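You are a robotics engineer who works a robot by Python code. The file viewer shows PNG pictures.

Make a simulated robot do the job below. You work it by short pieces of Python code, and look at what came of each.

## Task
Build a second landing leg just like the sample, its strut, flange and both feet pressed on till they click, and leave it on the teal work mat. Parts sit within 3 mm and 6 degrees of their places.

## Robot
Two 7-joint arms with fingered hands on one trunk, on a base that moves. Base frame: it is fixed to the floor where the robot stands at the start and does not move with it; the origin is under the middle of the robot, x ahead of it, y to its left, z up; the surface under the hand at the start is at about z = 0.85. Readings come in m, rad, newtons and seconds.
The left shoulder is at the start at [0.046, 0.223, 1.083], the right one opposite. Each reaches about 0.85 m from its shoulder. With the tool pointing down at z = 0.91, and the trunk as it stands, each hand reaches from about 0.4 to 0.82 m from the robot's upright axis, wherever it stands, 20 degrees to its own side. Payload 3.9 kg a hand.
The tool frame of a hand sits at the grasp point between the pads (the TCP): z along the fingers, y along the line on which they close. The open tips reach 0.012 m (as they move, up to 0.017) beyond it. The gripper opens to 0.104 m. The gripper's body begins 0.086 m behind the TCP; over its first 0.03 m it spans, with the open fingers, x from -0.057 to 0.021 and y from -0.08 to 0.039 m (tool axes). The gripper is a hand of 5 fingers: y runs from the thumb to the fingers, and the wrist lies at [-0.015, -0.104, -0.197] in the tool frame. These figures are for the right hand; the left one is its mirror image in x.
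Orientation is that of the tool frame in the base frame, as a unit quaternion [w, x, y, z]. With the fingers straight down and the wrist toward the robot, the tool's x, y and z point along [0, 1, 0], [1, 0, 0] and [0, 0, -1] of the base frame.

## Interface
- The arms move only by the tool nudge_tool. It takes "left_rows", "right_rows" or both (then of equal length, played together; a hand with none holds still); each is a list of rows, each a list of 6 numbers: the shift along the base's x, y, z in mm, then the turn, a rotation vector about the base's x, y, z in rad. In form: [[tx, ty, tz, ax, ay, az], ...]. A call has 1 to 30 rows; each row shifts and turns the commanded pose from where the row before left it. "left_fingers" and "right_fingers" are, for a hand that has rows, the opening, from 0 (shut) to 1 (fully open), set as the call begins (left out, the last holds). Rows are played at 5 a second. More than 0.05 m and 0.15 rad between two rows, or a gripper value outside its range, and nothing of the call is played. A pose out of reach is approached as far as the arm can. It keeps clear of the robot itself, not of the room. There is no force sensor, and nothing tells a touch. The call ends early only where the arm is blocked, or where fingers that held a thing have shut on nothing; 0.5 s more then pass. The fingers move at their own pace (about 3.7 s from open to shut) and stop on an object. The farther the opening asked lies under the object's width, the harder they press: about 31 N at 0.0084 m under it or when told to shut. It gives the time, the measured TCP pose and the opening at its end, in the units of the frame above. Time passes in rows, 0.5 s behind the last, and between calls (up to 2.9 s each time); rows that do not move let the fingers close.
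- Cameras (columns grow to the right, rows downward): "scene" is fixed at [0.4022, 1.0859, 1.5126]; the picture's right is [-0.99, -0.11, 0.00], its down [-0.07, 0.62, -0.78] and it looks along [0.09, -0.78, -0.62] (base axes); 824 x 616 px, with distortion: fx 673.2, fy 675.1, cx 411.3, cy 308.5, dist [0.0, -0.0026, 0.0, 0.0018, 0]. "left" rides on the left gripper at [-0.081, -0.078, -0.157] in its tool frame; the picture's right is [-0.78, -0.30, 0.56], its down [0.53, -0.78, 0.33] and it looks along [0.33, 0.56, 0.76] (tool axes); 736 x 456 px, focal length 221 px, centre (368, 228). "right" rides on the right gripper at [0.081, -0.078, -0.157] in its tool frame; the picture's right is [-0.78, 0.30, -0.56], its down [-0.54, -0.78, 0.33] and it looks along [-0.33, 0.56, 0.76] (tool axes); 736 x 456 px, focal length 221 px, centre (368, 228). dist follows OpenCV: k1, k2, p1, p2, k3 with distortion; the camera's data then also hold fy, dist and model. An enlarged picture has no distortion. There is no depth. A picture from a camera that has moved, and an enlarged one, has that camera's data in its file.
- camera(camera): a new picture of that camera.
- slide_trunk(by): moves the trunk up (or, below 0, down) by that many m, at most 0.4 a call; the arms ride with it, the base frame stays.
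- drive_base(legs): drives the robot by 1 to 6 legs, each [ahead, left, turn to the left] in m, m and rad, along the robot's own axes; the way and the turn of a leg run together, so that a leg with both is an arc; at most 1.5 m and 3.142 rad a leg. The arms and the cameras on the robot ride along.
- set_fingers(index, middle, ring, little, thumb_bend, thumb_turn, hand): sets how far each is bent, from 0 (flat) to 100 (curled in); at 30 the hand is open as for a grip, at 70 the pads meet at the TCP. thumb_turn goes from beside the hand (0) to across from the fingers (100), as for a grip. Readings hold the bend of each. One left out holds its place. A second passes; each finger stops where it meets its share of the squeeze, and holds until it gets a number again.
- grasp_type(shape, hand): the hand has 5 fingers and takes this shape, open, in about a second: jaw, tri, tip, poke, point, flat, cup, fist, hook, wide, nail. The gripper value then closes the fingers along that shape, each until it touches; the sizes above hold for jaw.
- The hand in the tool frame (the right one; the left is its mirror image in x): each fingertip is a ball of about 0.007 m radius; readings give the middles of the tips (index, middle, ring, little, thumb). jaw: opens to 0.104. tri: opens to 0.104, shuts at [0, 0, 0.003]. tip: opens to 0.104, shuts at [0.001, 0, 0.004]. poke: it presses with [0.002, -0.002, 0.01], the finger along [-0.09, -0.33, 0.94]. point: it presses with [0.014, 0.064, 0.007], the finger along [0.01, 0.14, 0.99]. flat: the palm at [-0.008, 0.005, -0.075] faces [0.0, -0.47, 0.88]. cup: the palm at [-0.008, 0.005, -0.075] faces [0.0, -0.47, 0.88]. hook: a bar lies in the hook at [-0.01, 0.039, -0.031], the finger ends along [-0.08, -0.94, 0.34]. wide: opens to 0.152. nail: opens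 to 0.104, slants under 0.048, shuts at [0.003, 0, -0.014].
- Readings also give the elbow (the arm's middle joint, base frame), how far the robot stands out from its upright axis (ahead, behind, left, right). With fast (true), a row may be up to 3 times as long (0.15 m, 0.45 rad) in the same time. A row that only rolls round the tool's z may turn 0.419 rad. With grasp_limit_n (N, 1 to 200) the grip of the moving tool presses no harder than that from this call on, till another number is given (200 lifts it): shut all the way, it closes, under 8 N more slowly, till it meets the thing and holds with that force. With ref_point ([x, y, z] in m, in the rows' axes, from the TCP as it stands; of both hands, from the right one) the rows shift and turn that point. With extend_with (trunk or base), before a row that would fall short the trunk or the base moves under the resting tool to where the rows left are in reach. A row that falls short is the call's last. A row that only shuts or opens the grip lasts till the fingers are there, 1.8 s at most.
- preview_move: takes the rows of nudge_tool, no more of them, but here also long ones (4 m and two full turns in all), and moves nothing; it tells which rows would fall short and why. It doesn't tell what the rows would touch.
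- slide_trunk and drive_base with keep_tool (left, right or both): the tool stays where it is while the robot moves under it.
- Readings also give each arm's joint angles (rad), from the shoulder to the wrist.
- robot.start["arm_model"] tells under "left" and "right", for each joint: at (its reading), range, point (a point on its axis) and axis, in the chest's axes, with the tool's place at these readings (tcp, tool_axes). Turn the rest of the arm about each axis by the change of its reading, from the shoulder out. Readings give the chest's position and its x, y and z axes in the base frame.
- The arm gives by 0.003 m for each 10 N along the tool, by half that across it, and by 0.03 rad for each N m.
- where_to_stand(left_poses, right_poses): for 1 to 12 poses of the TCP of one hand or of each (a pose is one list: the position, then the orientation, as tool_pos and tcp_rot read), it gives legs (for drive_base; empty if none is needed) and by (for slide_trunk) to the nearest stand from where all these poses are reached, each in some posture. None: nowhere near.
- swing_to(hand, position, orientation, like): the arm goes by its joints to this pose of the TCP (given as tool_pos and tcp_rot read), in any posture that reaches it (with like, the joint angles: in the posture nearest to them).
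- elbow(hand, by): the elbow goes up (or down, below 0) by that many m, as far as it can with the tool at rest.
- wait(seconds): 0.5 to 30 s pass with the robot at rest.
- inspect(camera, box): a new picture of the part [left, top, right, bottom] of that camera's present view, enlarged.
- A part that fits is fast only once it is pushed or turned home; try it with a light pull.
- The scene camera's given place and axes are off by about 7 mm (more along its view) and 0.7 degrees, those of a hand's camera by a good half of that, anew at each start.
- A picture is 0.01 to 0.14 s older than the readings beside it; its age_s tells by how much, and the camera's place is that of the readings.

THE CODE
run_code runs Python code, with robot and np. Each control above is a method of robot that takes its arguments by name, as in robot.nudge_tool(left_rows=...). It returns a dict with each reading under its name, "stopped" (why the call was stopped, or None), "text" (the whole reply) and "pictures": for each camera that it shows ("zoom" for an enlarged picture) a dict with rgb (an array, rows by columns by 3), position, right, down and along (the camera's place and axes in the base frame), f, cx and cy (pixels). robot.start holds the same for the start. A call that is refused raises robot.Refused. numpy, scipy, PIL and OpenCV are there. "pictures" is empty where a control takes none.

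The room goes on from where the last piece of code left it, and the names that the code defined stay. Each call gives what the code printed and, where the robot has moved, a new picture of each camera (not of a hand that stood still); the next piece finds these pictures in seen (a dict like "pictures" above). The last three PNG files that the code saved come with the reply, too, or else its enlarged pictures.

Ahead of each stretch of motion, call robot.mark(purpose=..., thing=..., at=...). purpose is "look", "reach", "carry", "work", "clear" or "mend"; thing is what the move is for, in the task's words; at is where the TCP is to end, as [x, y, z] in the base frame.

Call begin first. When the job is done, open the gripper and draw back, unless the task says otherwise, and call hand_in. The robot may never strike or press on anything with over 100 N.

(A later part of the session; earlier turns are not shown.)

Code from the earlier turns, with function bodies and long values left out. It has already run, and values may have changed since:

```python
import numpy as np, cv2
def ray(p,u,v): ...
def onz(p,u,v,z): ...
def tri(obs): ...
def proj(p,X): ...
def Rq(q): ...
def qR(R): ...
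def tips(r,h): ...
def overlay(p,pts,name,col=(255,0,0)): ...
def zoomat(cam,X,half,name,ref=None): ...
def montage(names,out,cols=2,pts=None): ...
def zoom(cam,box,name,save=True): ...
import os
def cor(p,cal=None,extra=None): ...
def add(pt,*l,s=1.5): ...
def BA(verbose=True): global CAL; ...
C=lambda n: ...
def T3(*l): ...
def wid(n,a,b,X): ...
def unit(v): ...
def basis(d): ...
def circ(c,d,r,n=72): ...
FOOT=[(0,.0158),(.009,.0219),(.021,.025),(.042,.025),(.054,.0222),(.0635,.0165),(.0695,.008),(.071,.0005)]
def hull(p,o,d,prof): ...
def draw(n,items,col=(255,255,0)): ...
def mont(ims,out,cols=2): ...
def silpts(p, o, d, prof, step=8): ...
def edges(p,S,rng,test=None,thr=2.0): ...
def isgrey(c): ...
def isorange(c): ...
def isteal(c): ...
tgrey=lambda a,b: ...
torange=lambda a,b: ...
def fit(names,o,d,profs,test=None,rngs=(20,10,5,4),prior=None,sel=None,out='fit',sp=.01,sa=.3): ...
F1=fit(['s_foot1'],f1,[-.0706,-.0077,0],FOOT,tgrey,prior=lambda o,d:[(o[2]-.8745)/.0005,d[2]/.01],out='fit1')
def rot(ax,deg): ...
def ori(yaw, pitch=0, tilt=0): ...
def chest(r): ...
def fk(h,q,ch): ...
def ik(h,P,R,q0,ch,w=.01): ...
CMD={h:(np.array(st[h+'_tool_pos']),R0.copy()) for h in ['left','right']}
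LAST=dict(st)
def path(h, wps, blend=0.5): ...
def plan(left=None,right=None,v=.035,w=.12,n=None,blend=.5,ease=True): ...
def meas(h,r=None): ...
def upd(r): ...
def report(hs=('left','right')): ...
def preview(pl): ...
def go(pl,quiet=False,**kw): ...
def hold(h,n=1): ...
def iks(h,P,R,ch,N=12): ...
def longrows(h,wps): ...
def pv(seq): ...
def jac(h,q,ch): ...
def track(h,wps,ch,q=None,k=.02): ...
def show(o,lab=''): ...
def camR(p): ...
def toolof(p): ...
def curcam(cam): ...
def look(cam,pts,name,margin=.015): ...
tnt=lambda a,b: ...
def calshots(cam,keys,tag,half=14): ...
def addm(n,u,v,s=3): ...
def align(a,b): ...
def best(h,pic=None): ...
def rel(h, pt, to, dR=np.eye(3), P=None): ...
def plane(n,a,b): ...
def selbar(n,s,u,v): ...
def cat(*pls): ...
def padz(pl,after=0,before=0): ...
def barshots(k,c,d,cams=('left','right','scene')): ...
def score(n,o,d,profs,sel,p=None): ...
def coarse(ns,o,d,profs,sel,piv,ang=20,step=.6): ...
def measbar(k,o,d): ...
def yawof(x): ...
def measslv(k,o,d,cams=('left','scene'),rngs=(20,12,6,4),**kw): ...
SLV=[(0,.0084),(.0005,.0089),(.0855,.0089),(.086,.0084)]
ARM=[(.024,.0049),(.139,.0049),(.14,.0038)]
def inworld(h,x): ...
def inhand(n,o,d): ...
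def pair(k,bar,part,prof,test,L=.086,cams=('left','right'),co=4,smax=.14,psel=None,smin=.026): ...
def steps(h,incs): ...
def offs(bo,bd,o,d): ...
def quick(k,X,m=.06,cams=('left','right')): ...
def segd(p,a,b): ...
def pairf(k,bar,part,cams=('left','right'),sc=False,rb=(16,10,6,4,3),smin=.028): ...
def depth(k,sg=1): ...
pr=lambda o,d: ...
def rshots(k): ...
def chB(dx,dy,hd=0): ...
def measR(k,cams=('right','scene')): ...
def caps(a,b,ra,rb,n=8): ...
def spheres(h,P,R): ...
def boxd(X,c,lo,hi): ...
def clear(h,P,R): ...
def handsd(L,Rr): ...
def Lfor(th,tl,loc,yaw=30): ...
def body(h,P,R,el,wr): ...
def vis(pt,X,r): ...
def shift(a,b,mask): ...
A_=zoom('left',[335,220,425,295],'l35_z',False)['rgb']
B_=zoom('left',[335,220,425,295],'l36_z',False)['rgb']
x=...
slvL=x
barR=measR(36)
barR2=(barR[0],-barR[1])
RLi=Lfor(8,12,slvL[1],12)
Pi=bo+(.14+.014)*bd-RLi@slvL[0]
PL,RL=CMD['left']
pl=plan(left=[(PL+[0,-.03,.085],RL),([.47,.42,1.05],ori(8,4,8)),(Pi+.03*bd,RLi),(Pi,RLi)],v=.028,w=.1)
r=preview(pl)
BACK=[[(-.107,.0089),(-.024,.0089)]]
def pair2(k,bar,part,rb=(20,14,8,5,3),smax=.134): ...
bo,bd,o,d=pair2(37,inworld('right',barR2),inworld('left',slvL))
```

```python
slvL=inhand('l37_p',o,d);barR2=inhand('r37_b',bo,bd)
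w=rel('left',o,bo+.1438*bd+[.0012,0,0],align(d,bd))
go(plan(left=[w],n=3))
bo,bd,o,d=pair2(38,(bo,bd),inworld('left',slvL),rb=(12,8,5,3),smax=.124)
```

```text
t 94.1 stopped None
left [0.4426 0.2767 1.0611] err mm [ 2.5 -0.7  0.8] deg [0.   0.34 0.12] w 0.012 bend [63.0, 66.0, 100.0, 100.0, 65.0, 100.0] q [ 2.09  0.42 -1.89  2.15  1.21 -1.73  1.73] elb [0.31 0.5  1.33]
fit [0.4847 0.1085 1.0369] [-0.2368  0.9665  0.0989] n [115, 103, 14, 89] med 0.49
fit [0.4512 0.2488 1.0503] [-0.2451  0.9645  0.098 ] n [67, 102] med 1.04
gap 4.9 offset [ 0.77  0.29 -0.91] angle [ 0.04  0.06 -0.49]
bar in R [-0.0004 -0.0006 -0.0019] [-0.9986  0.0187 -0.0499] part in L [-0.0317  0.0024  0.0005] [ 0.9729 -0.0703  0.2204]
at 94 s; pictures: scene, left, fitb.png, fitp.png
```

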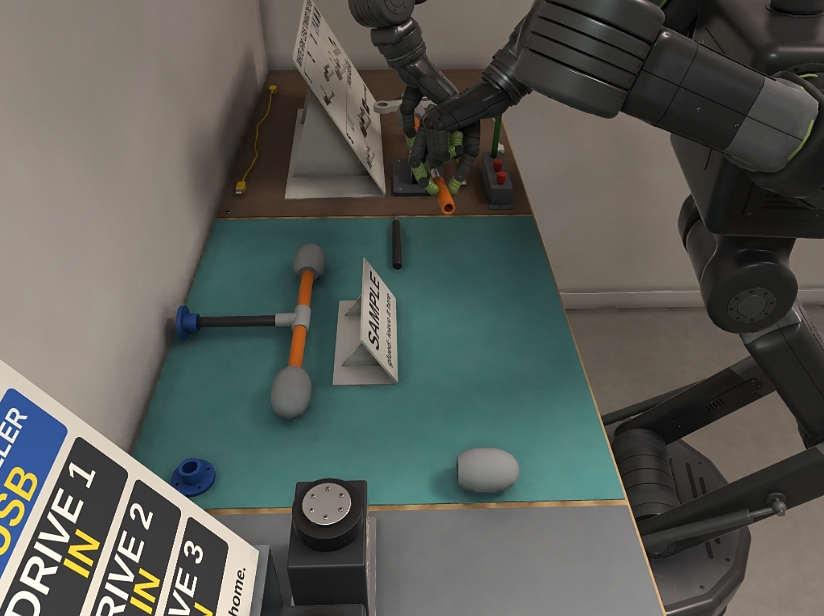

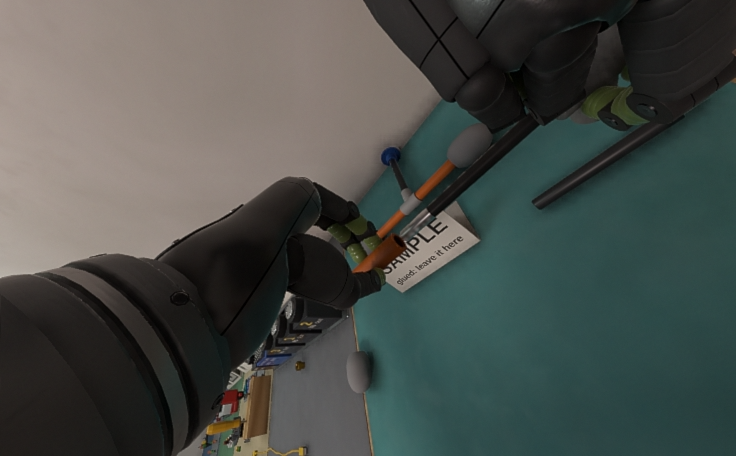

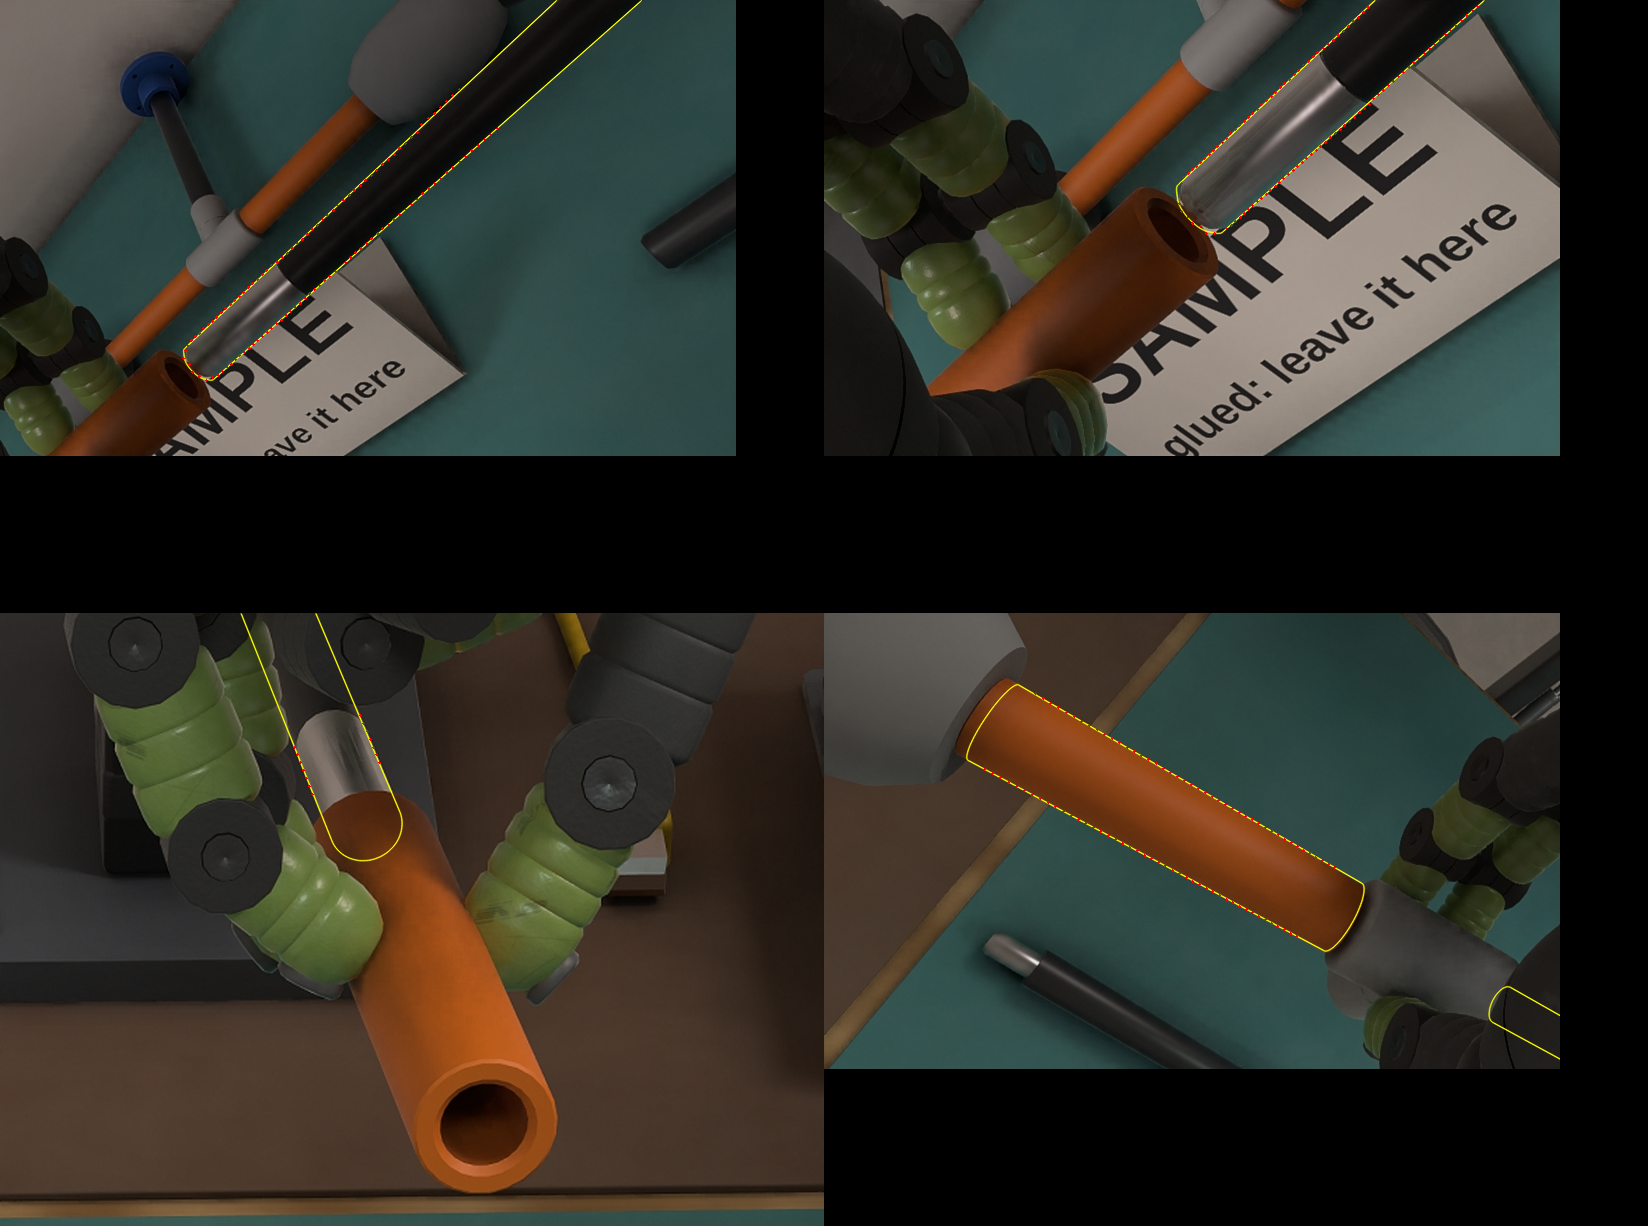

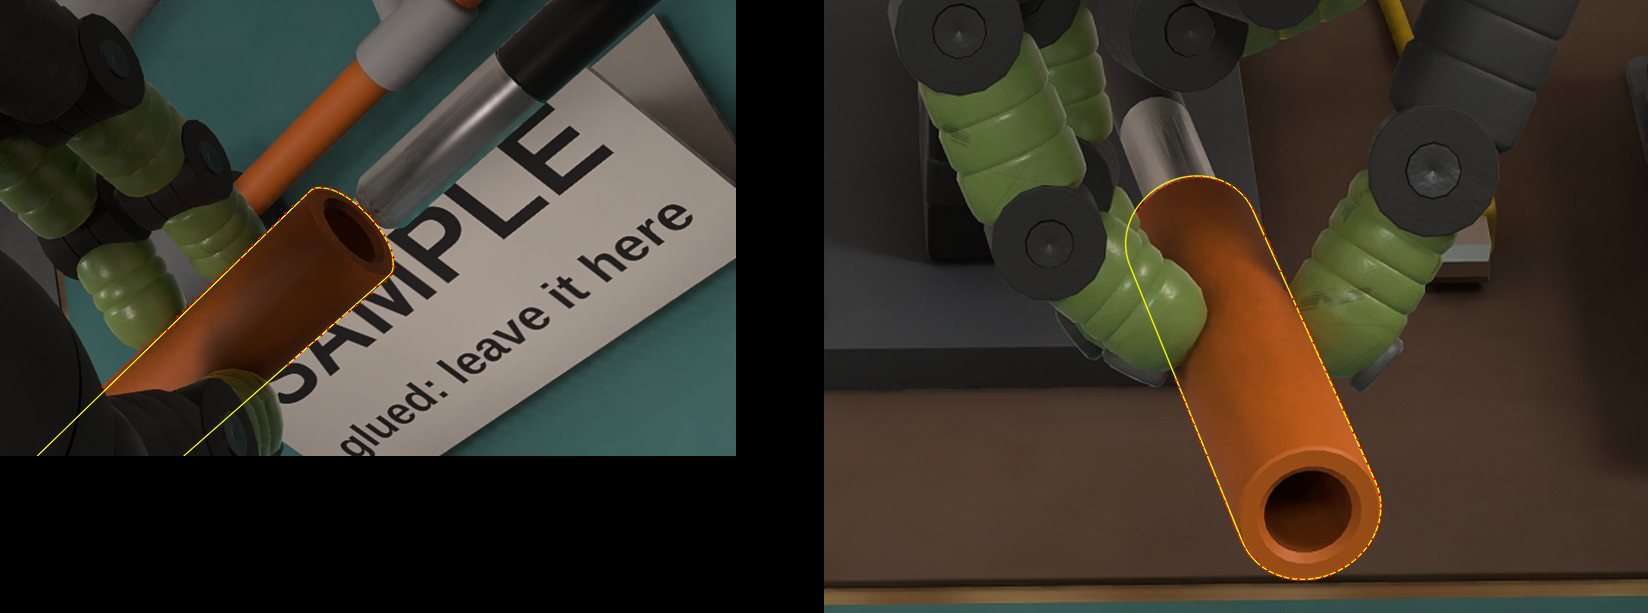

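```python
gap,off=offs(bo,bd,o,d);ax=unit(bd+[0,0,.003])
robot.mark(purpose='work',thing='sleeve',at=(CMD['left'][0]-.068*ax).tolist())
go(steps('left',[-.7*off-.002*ax,-.002*ax,-.002*ax,-.003*ax,-.004*ax,-.005*ax]))
slvL=inhand('l38_p',o,d)
o,d,P,R=measslv(39,*inworld('left',slvL),cams=('left','scene'));print(offs(bo,bd,o,d),np.degrees(np.cross(d,bd)))
for t in(.04,.045,.05,.055,.06): print(t,handsd((meas('left')[0]-t*ax,CMD['left'][1]),meas('right')),pv([((CMD['left'][0]-t*ax,CMD['left'][1]),None)]))
```

```text
t 95.7 stopped None
left [0.4464 0.2617 1.0598] err mm [2.6 1.9 0.7] deg [-0.01  0.35  0.03] w 0.0126 bend [63.0, 66.0, 100.0, 100.0, 65.0, 100.0] q [ 2.07  0.37 -1.88  2.1   1.22 -1.74  1.74] elb [0.32 0.48 1.32]
fit [0.4553 0.2346 1.0465] [-0.2624  0.9455  0.1929] n [42, 90] med 0.3
sleeve in L [-0.0303  0.0029  0.0041] [ 0.9889 -0.0816  0.1239] at grip [ 0.0241 -0.0016  0.0109]
(np.float64(-0.010467183742922595), array([ 0.001 ,  0.0007, -0.0022])) [-5.3222 -1.1299 -1.7012]
0.04 16 every row is in reach
0.045 11 every row is in reach
0.05 6 every row is in reach
0.055 1 every row is in reach
0.06 -4 every row is in reach
at 96 s; pictures: scene, left, fit.png
```

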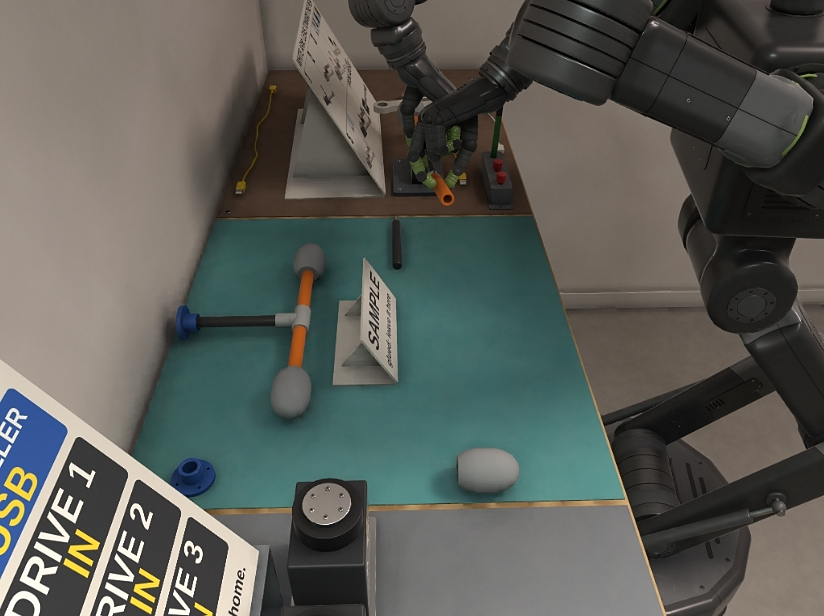

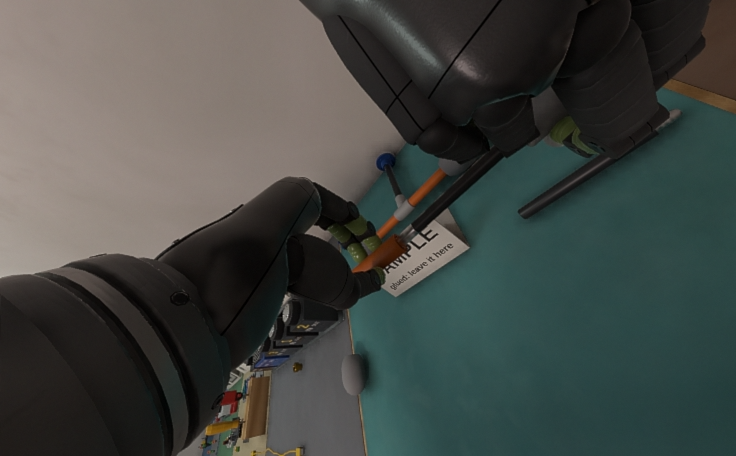

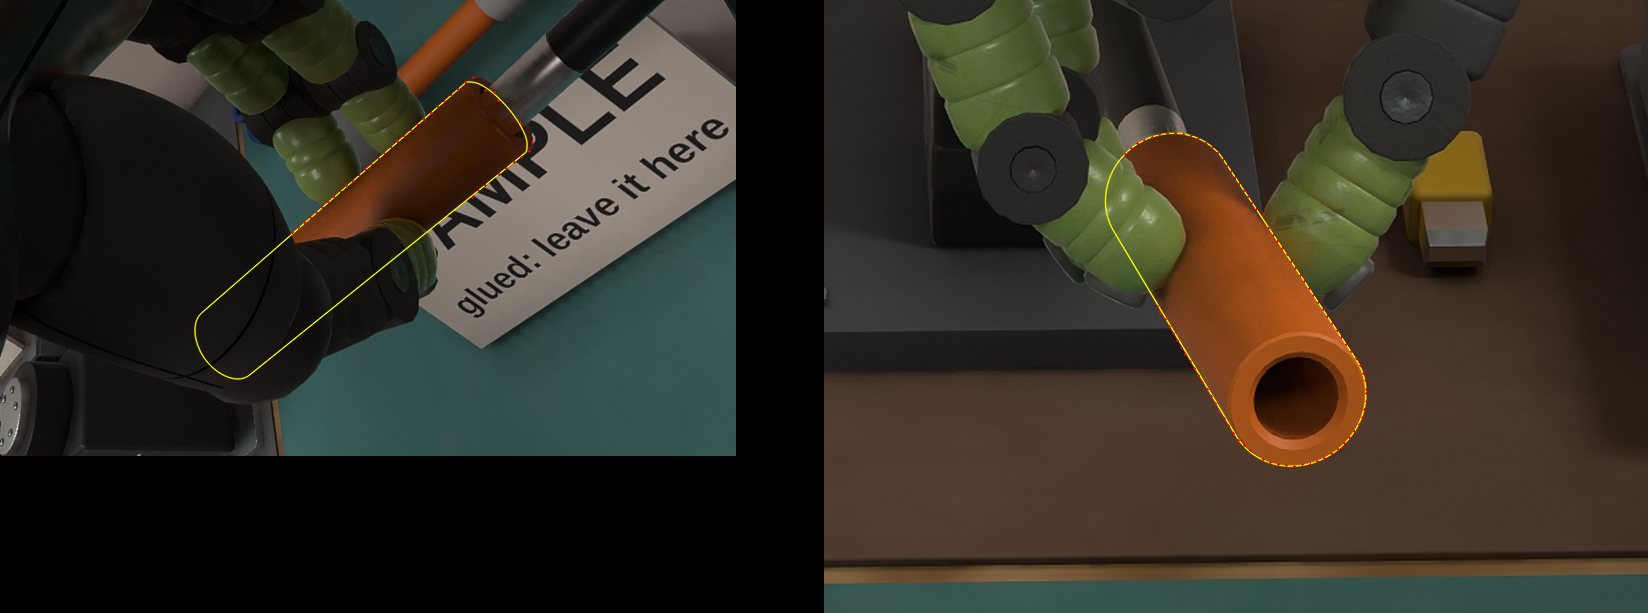

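```python
report()
bo,bd,o,d=pair2(40,(bo,bd),(o,d),rb=(20,12,8,5,3),smax=.112)
```

```text
t 95.7 stopped None
left [0.4464 0.2617 1.0598] err mm [2.6 1.9 0.7] deg [-0.01  0.35  0.03] w 0.0126 bend [63.0, 66.0, 100.0, 100.0, 65.0, 100.0] q [ 2.07  0.37 -1.88  2.1   1.22 -1.74  1.74] elb [0.32 0.48 1.32]
right [0.485  0.1083 1.0359] err mm [ 0.  -1.7  0.9] deg [ 0.04 -0.06 -0.39] w 0.0165 bend [64.0, 63.0, 100.0, 100.0, 63.0, 100.0] q [ 2.04  0.13 -2.12  1.21 -0.67  1.64  0.62] elb [ 0.34 -0.09  1.32]
fit [0.485  0.1084 1.0363] [-0.2292  0.9701  0.0803] n [93, 89, 3, 88] med 0.42
fit [0.4554 0.2345 1.0464] [-0.2619  0.9458  0.1922] n [58, 105] med 0.44
gap -10.0 offset [-0.13 -0.2   0.81] angle [-6.33 -1.32 -2.13]
bar in R [-0.0004 -0.0006 -0.0014] [-0.9994  0.0145 -0.031 ] part in L [-0.0304  0.0029  0.0041] [ 0.9889 -0.0811  0.1247]
at 96 s; pictures: fitb.png, fitp.png
```

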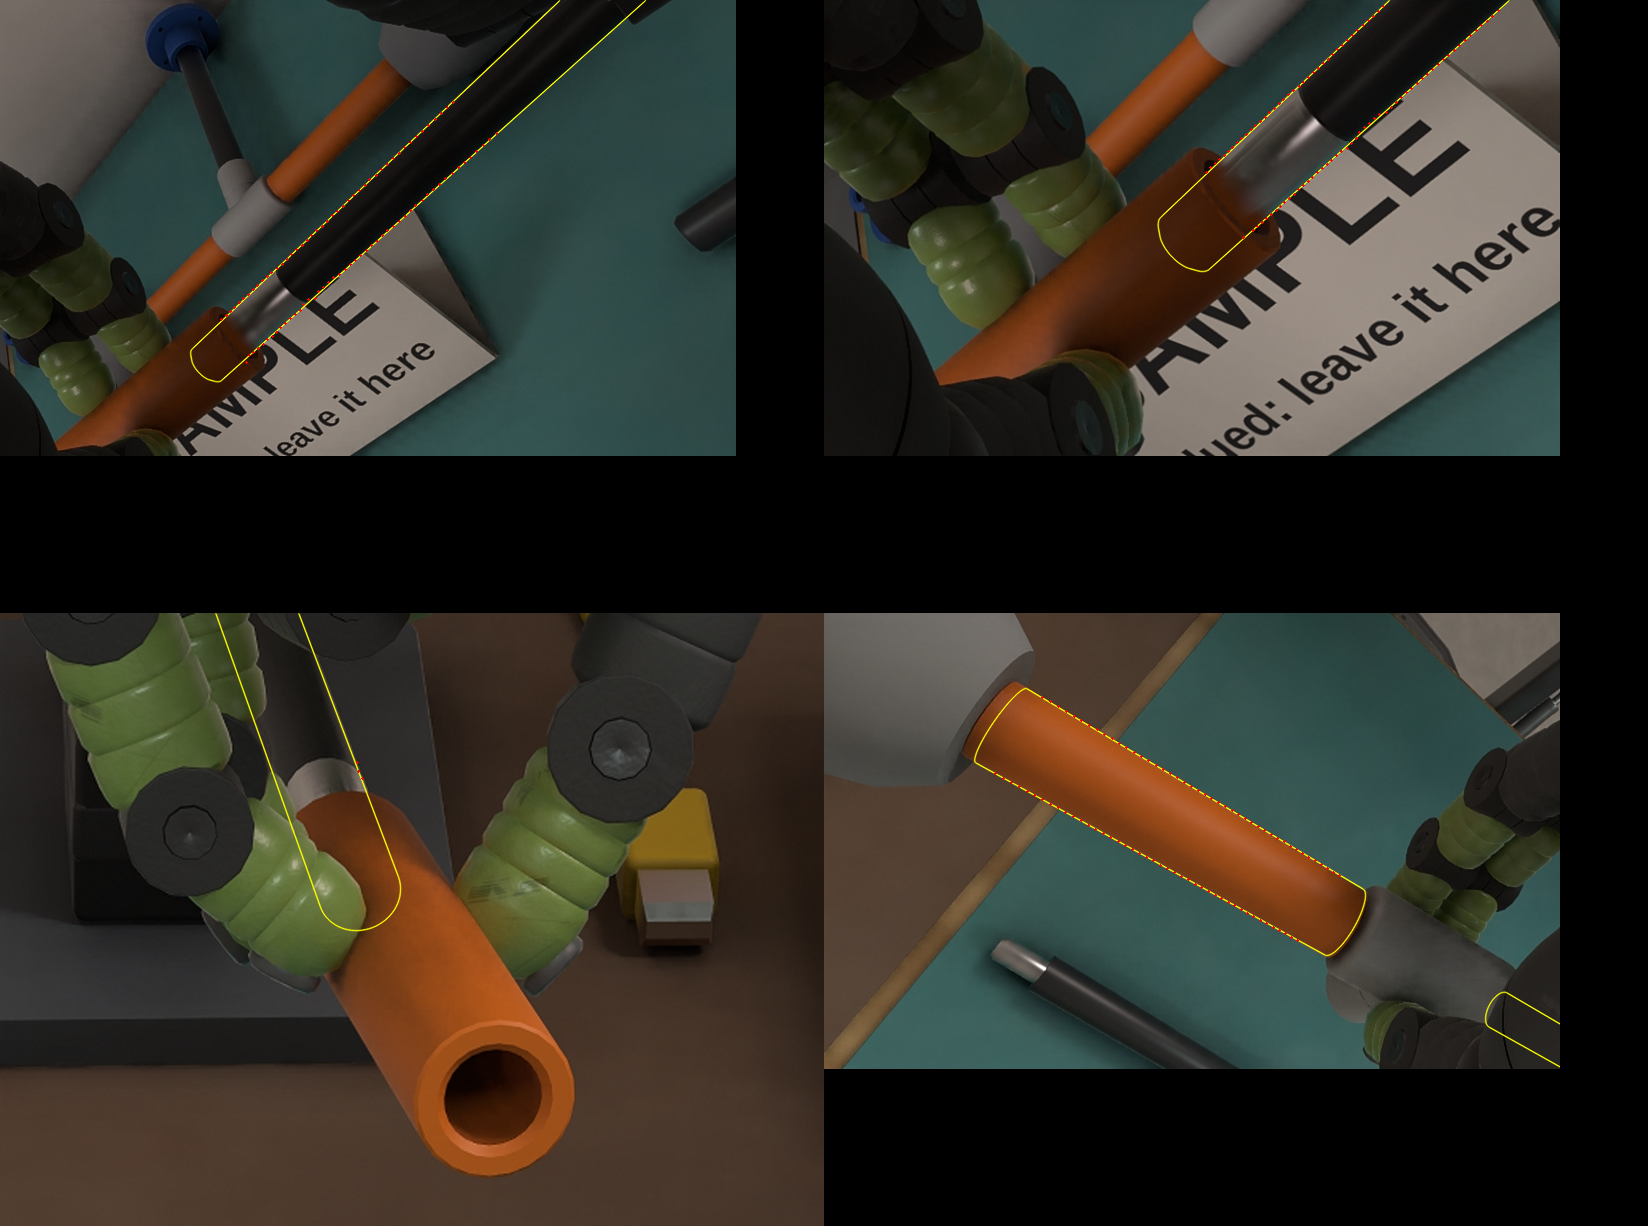

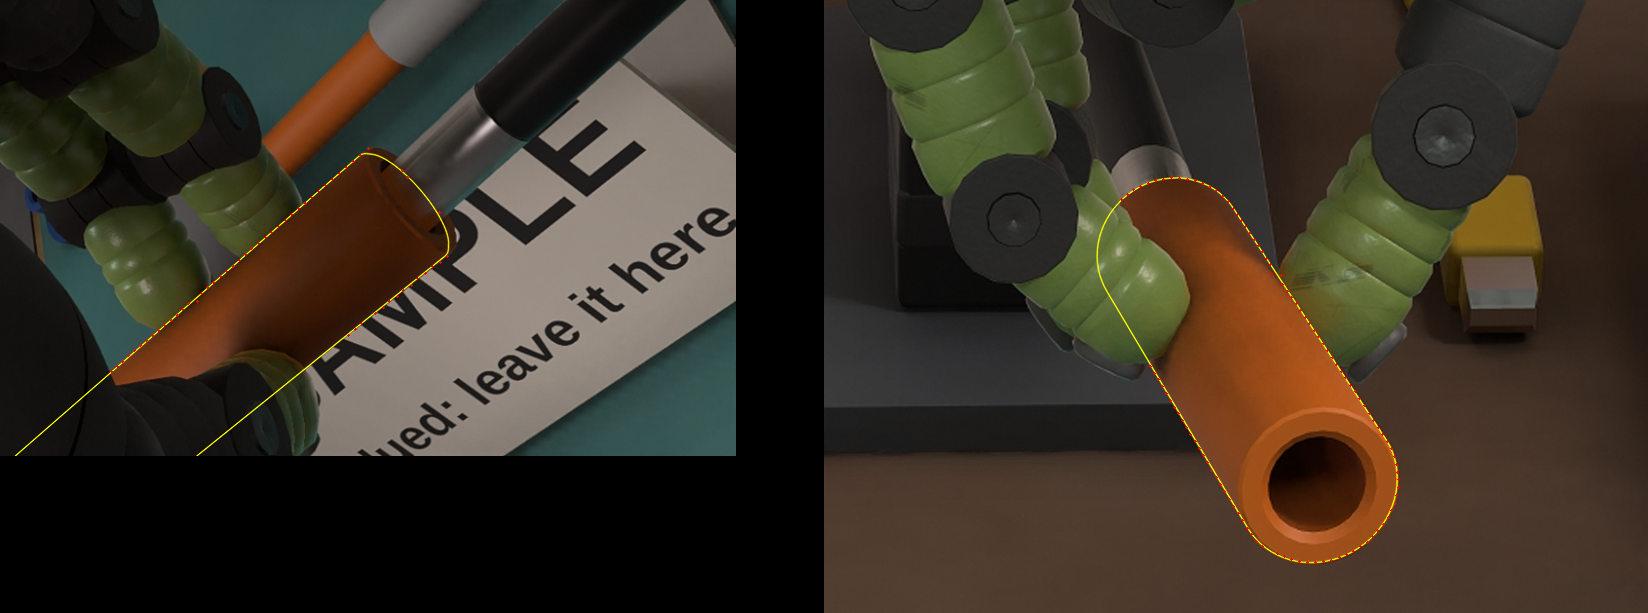

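```python
piv=o+.005*d;w=rel('left',piv,piv,align(d,bd));slvL=inhand('l40_p',o,d);ax=bd.copy()
p1=plan(left=[w],n=2);sv=CMD['left'];CMD['left']=w;p2=steps('left',[-.002*ax,-.004*ax,-.004*ax,-.004*ax]);CMD['left']=sv
go(cat(p1,p2));report(['right'])
def pair3(k,bar,part):
    bo,bd=bar;o,d=part;sf=(o-bo)@bd
    look('left',[o-.03*d,o+.035*d],'l%s_p'%k,.016);look('scene',[o-.01*d,o+.086*d],'s%s_p'%k,.016);look('right',[bo-.17*bd,bo+.02*bd],'r%s_b'%k,.025)
    FT=[(-s-.11,r) for s,r in FOOT][::-1]
    sel=lambda n,s,u,v:(-.104<s<-.03 or s<-.112) if n[0]=='r' else .062<s<sf-.004
    bo,bd=fit(['l%s_p'%k,'r%s_b'%k],bo,bd,[ARM,FT]+BACK,None,rngs=(20,12,8,5,3),sel=sel,out=None)
    o,d=fit(['l%s_p'%k,'s%s_p'%k],o,d,SLV,torange,rngs=(30,24,16,10,6,4),out='fitp')
    gap,off=offs(bo,bd,o,d)
    print('gap %.1f'%(gap*1000),'offset',(off*1000).round(2),'angle',np.degrees(np.cross(d,bd)).round(2))
    print('bar in R',*inhand('r%s_b'%k,bo,bd),'part in L',*inhand('l%s_p'%k,o,d))
    return bo,bd,o,d
bo,bd,o,d=pair3(41,(bo,bd),inworld('left',slvL))
for t in(.03,.035,.04,.045,.05): print(t,handsd((meas('left')[0]-t*ax,CMD['left'][1]),meas('right')))
```

```text
t 97.4 stopped None
left [0.4506 0.2466 1.055 ] err mm [ 3.  -1.1 -0.3] deg [ 0.37  0.   -0.13] w 0.0128 bend [63.0, 66.0, 100.0, 100.0, 65.0, 100.0] q [ 2.04  0.41 -1.85  2.13  1.16 -1.67  1.77] elb [0.32 0.49 1.31]
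t 97.4 stopped None
right [0.4848 0.1087 1.036 ] err mm [-0.2 -1.3  1. ] deg [ 0.1   0.03 -0.22] w 0.0166 bend [64.0, 64.0, 100.0, 100.0, 62.0, 100.0] q [ 2.04  0.13 -2.12  1.21 -0.67  1.64  0.62] elb [ 0.34 -0.09  1.32]
fit [0.4849 0.1093 1.0363] [-0.2268  0.9713  0.0716] n [80, 152] med 0.15
fit [0.4586 0.2196 1.0446] [-0.2247  0.9688  0.1048] n [64, 105] med 0.58
gap -26.3 offset [-0.46 -0.21  0.99] angle [-1.86 -0.44  0.09]
bar in R [-0.0009 -0.0007 -0.0014] [-0.9997  0.0135 -0.0216] part in L [-0.0298  0.0023  0.004 ] [ 0.9919 -0.0743  0.1026]
0.03 21
0.035 16
0.04 11
0.045 6
0.05 1
at 97 s; pictures: scene, left, fitp.png
```

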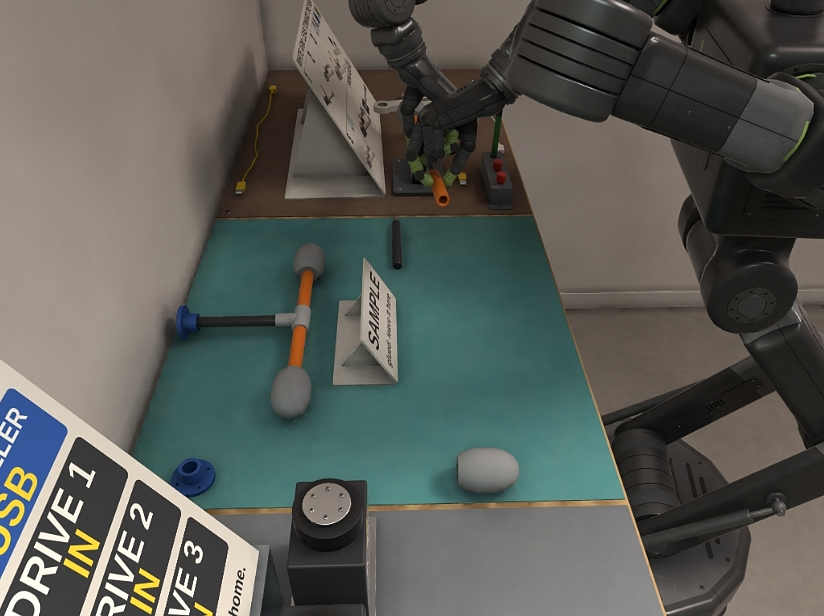

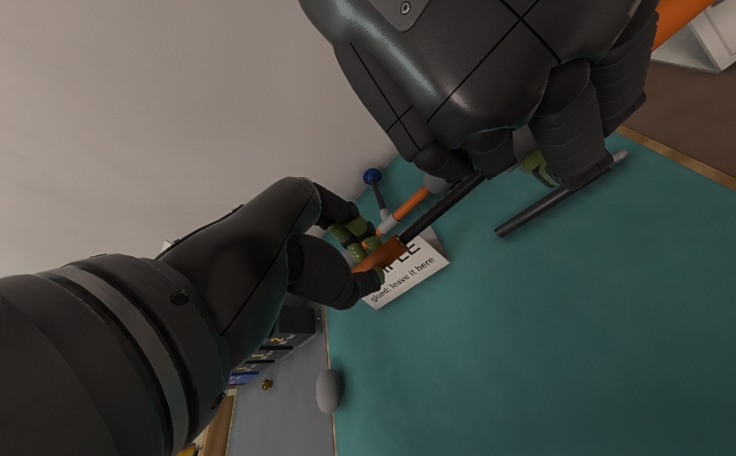

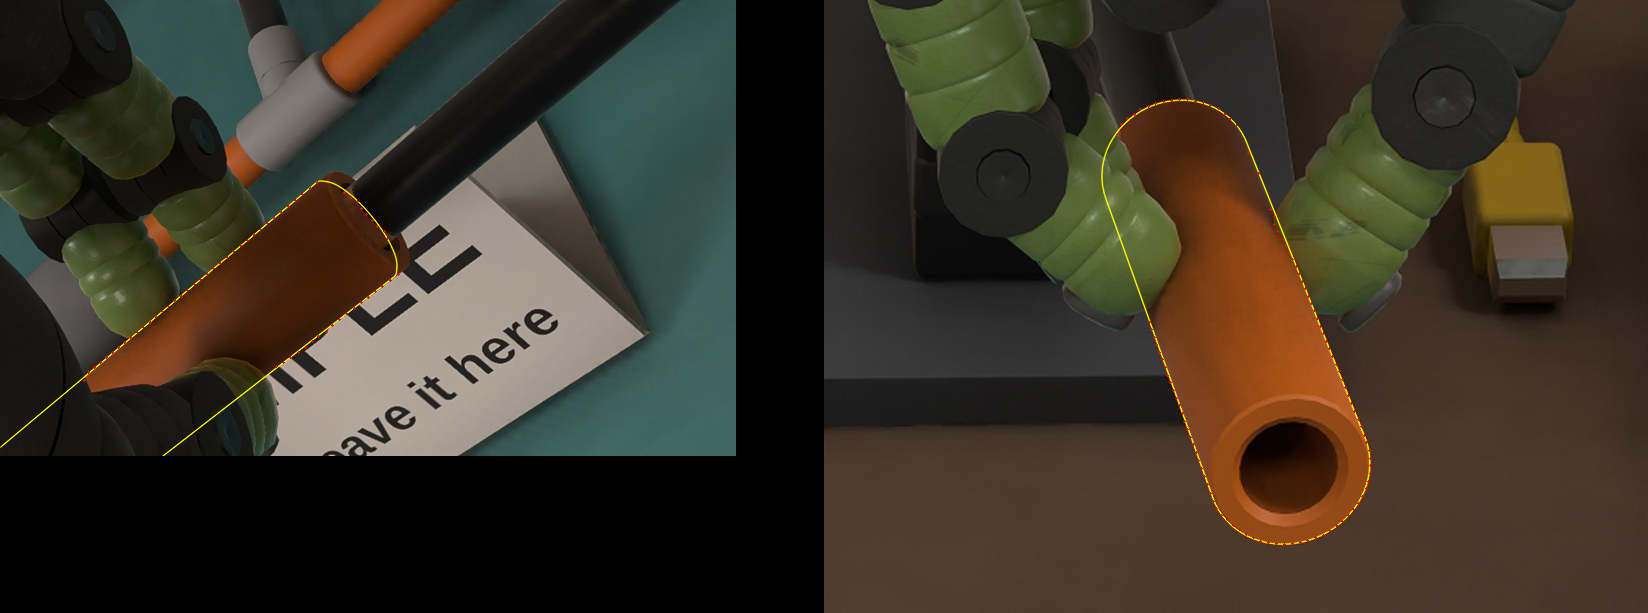

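```python
piv=o+.013*d;ax=bd.copy();slvL=inhand('l41_p',o,d)
w=rel('left',piv,piv-.006*ax,align(d,bd))
pl=plan(left=[w,(w[0]-.036*ax,w[1])],v=.007,w=.02);r=preview(pl)
if 'every row' in r['text']:
    go(pl);report(['right']);print(handsd(meas('left'),meas('right')))
    bo,bd,o,d=pair3(42,(bo,bd),inworld('left',slvL))
```

```text
9 rows: every row is in reach
left fingertips at the last pose, as now bent (base frame): [[0.476, 0.201, 1.046], [0.471, 0.218, 1.05], [0.445, 0.217, 1.119], [0.44, 0.228, 1.125], [0.447, 0.205, 1.047]]
t 99.6 stopped None
left [0.4589 0.2058 1.0517] err mm [ 1.8 -1.4 -0. ] deg [ 0.33  0.54 -0.25] w 0.0128 bend [63.0, 66.0, 100.0, 100.0, 65.0, 100.0] q [ 2.02  0.3  -1.83  2.04  1.16 -1.66  1.8 ] elb [0.33 0.46 1.31]
t 99.6 stopped None
right [0.4849 0.1084 1.036 ] err mm [-0.1 -1.6  1. ] deg [ 0.1   0.03 -0.22] w 0.0166 bend [64.0, 63.0, 100.0, 100.0, 62.0, 100.0] q [ 2.04  0.13 -2.12  1.21 -0.67  1.63  0.62] elb [ 0.34 -0.09  1.32]
12
fit [0.4846 0.1091 1.0353] [-0.2328  0.9697  0.0743] n [9, 150] med 0.09
fit [0.4678 0.1761 1.041 ] [-0.2322  0.9701  0.0707] n [51, 112] med 0.61
gap -70.6 offset [-0.59 -0.16  0.22] angle [0.2  0.05 0.04]
bar in R [-0.0009 -0.0002 -0.0004] [-0.9995  0.0188 -0.0252] part in L [-0.0327  0.0038  0.0053] [ 0.9911 -0.0823  0.1043]
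at 100 s; pictures: scene, left, fitp.png
```

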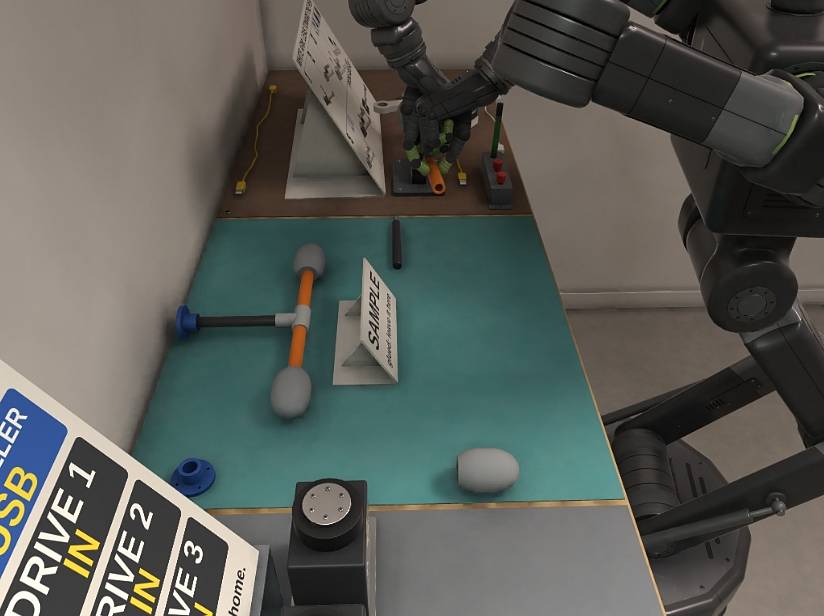

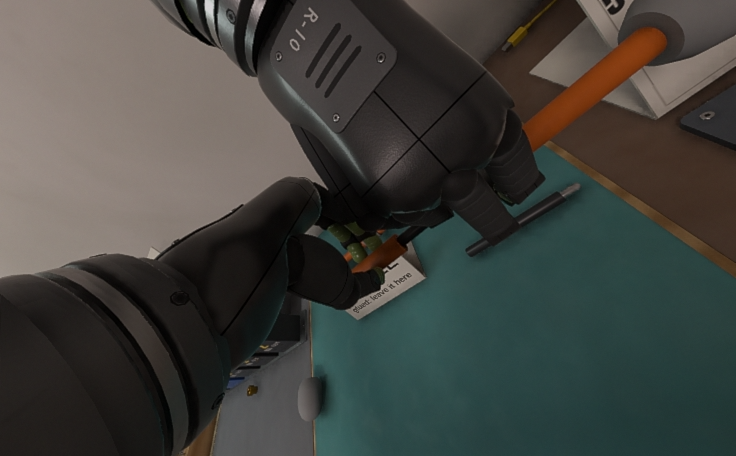

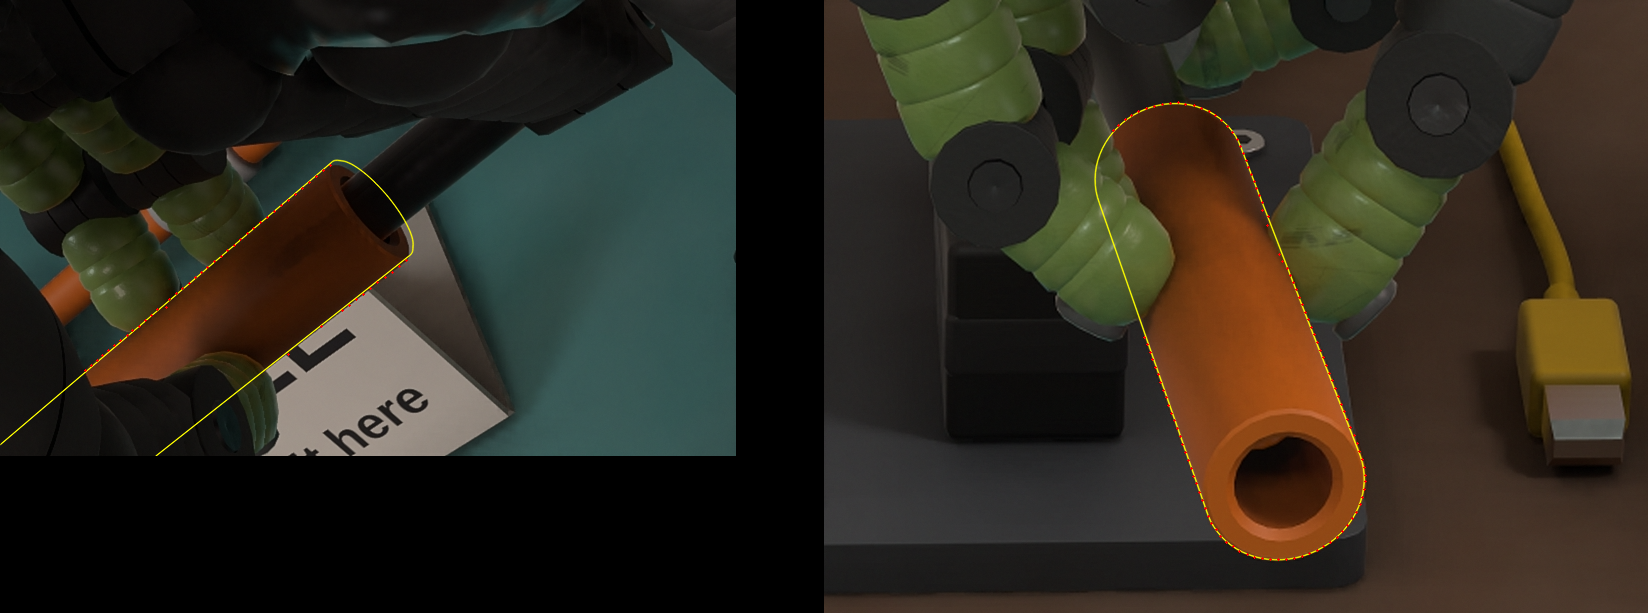

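```python
barR2=inhand('r42_b',bo,bd)
look('scene',[F1[0],F1[0]+.07*F1[1]],'s42_f',.035)
F1=fit(['s42_f'],*F1,FOOT,tgrey,prior=lambda o,d:[(o[2]-.8745)/.0005,d[2]/.005],out=None)
Rf=ori(yawof(F1[1]),0,-12);c1=F1[0]+.032*F1[1];Pf=c1-Rf@[0,0,.0005];print(Pf,clear('left',Pf,Rf))
PL,RL=CMD['left'];w1=PL-.028*RL[:,2]+.025*ax
robot.mark(purpose='clear',thing='sleeve',at=w1.tolist())
go(padz(plan(left=[(w1,RL)],n=3,ease=False),before=2),left_fingers=.72,grasp_limit_n=200,quiet=True)
robot.mark(purpose='reach',thing='foot',at=Pf.tolist())
pl=plan(left=[(w1+.09*ax+[.015,0,0],RL),([.40,.52,1.02],ori(62,0,-6)),(Pf-.045*Rf[:,2],Rf)],v=.03,w=.125)
r=preview(pl);print(min(min(clear('left',p,q).values()) for p,q in zip(pl['left']['P'],pl['left']['R'])),min(handsd((p,q),meas('right')) for p,q in zip(pl['left']['P'],pl['left']['R'])))
if 'every row' in r['text']:
    go(pl)
    look('left',[F1[0],F1[0]+.07*F1[1]],'l43_f',.035)
    F1=fit(['l43_f','s42_f'],*F1,FOOT,tgrey,rngs=(20,10,5,4),prior=lambda o,d:[d[2]/.005],out='fit');print(inhand('l43_f',F1[0]+.032*F1[1],F1[1]))
```

```text
fit [0.394  0.5959 0.8744] [-0.9935 -0.1137  0.0002] n [146] med 0.33
[0.3621 0.5922 0.8749] {'motor': 132, 'rotor': 151, 'stand': 240, 'sign': 128, 'sample': 202, 'wall': 351}
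17 rows: every row is in reach
left fingertips at the last pose, as now bent (base frame): [[0.36, 0.635, 0.916], [0.343, 0.635, 0.912], [0.321, 0.58, 0.967], [0.308, 0.578, 0.971], [0.361, 0.545, 0.915]]
120 39
t 107.0 stopped None
left [0.3549 0.5886 0.9174] err mm [ 2.1 -2.5 -1.6] deg [-0.31  0.25 -0.45] w 0.0747 bend [41.0, 41.0, 95.0, 97.0, 42.0, 99.0] q [ 1.83  1.38 -2.13  2.29  0.91 -1.77  2.7 ] elb [0.12 0.7  1.19]
fit [0.3941 0.5959 0.8745] [-0.9936 -0.113   0.0004] n [41, 146] med 0.43
(array([0.0013, 0.0027, 0.0439]), array([ 0.9794, -0.008 , -0.202 ]))
at 107 s; pictures: scene, left, fit.png
```

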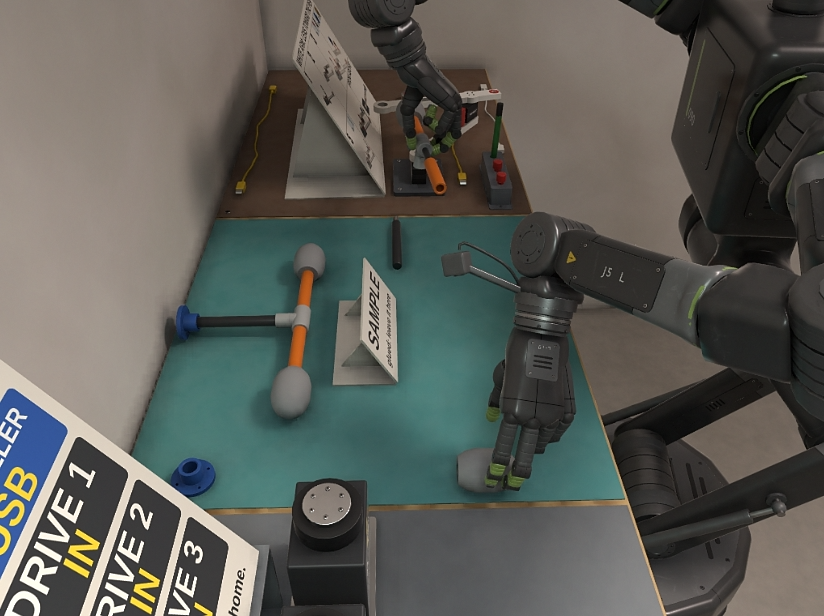

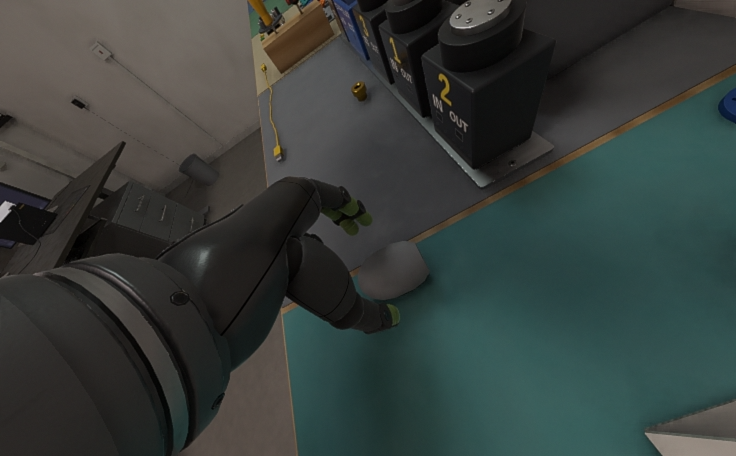

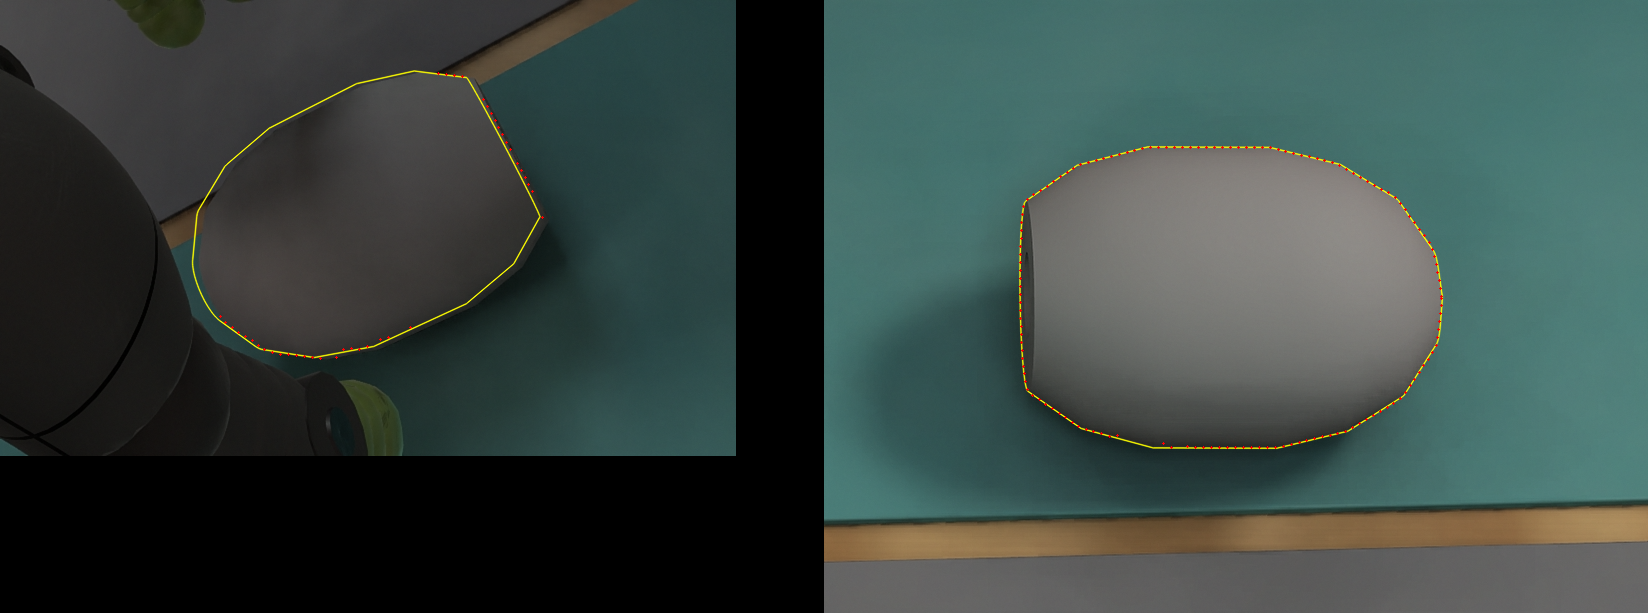

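```python
pl=plan(left=[(Pf+[-.0005,.001,.0005],Rf)],v=.014);r=preview(pl)
if 'every row' in r['text']:
    go(pl);go(hold('left',1),left_fingers=.33);print([LAST['left_fingertips'][k] for k in (0,1,4)])
    look('left',[F1[0],F1[0]+.07*F1[1]],'l44_f',.035);look('scene',[F1[0],F1[0]+.07*F1[1]],'s44_f',.035)
    o,d=fit(['l44_f','s44_f'],*F1,FOOT,None,rngs=(16,10,5,4),out='fit');print(inhand('l44_f',o+.032*d,d));ftL=inhand('l44_f',o,d)
    bo,bd=inworld('right',barR2);FTB=[(-s-.11,r) for s,r in FOOT][::-1]
    look('scene',[bo,bo+.16*bd],'s44_b',.02);look('right',[bo-.17*bd,bo+.02*bd],'r44_b',.025)
    bo,bd=fit(['s44_b','r44_b'],bo,bd,[[(.075,.0089),(.15,.0089)],FTB]+BACK,None,rngs=(20,12,8,5,3),sel=lambda n,s,u,v:(-.104<s<-.03 or s<-.112) if n[0]=='r' else .078<s<.148,out='fitb')
    barR2=inhand('r44_b',bo,bd);print(barR2)
    so,sd_=fit(['s44_b'],bo+.07*bd,bd,SLV,torange,prior=lambda o,d:np.r_[np.cross(o-bo,bd)/.0005,(d-bd)/.005],out=None);print('sleeve front at',(so-bo)@bd)
```

```text
5 rows: every row is in reach
left fingertips at the last pose, as now bent (base frame): [[0.369, 0.638, 0.872], [0.352, 0.637, 0.868], [0.33, 0.582, 0.923], [0.317, 0.58, 0.927], [0.37, 0.547, 0.871]]
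t 108.4 stopped None
left [0.3644 0.5913 0.8718] err mm [ 2.8 -1.9 -3.6] deg [-0.31  0.38 -0.46] w 0.0747 bend [41.0, 41.0, 95.0, 97.0, 42.0, 99.0] q [ 1.71  1.31 -2.16  2.2   0.84 -1.67  2.76] elb [0.14 0.69 1.19]
t 110.0 stopped None
left [0.3646 0.5928 0.8741] err mm [ 3.  -0.4 -1.3] deg [-0.31  0.38 -0.46] w 0.0373 bend [55.0, 55.0, 99.0, 100.0, 55.0, 100.0] q [ 1.71  1.31 -2.16  2.2   0.84 -1.67  2.76] elb [0.14 0.69 1.19]
[[-0.0097, 0.0268, 0.0037], [0.0079, 0.0258, 0.0044], [-0.0006, -0.0289, 0.0031]]
fit [0.3931 0.5944 0.877 ] [-0.9946 -0.0998 -0.0289] n [76, 107] med 0.75
(array([ 0.0019, -0.0008, -0.0023]), array([ 0.9851,  0.0067, -0.1718]))
fit [0.4867 0.1089 1.0394] [-0.2363  0.9659  0.1062] n [43, 155] med 0.45
(array([ 0.0001, -0.0024, -0.0063]), array([-0.998 ,  0.0154, -0.0616]))
fit [0.467  0.1888 1.0482] [-0.2337  0.9666  0.1054] n [63] med 0.14
sleeve front at 0.08280665972545362
at 110 s; pictures: scene, left, fit.png, fitb.png
```

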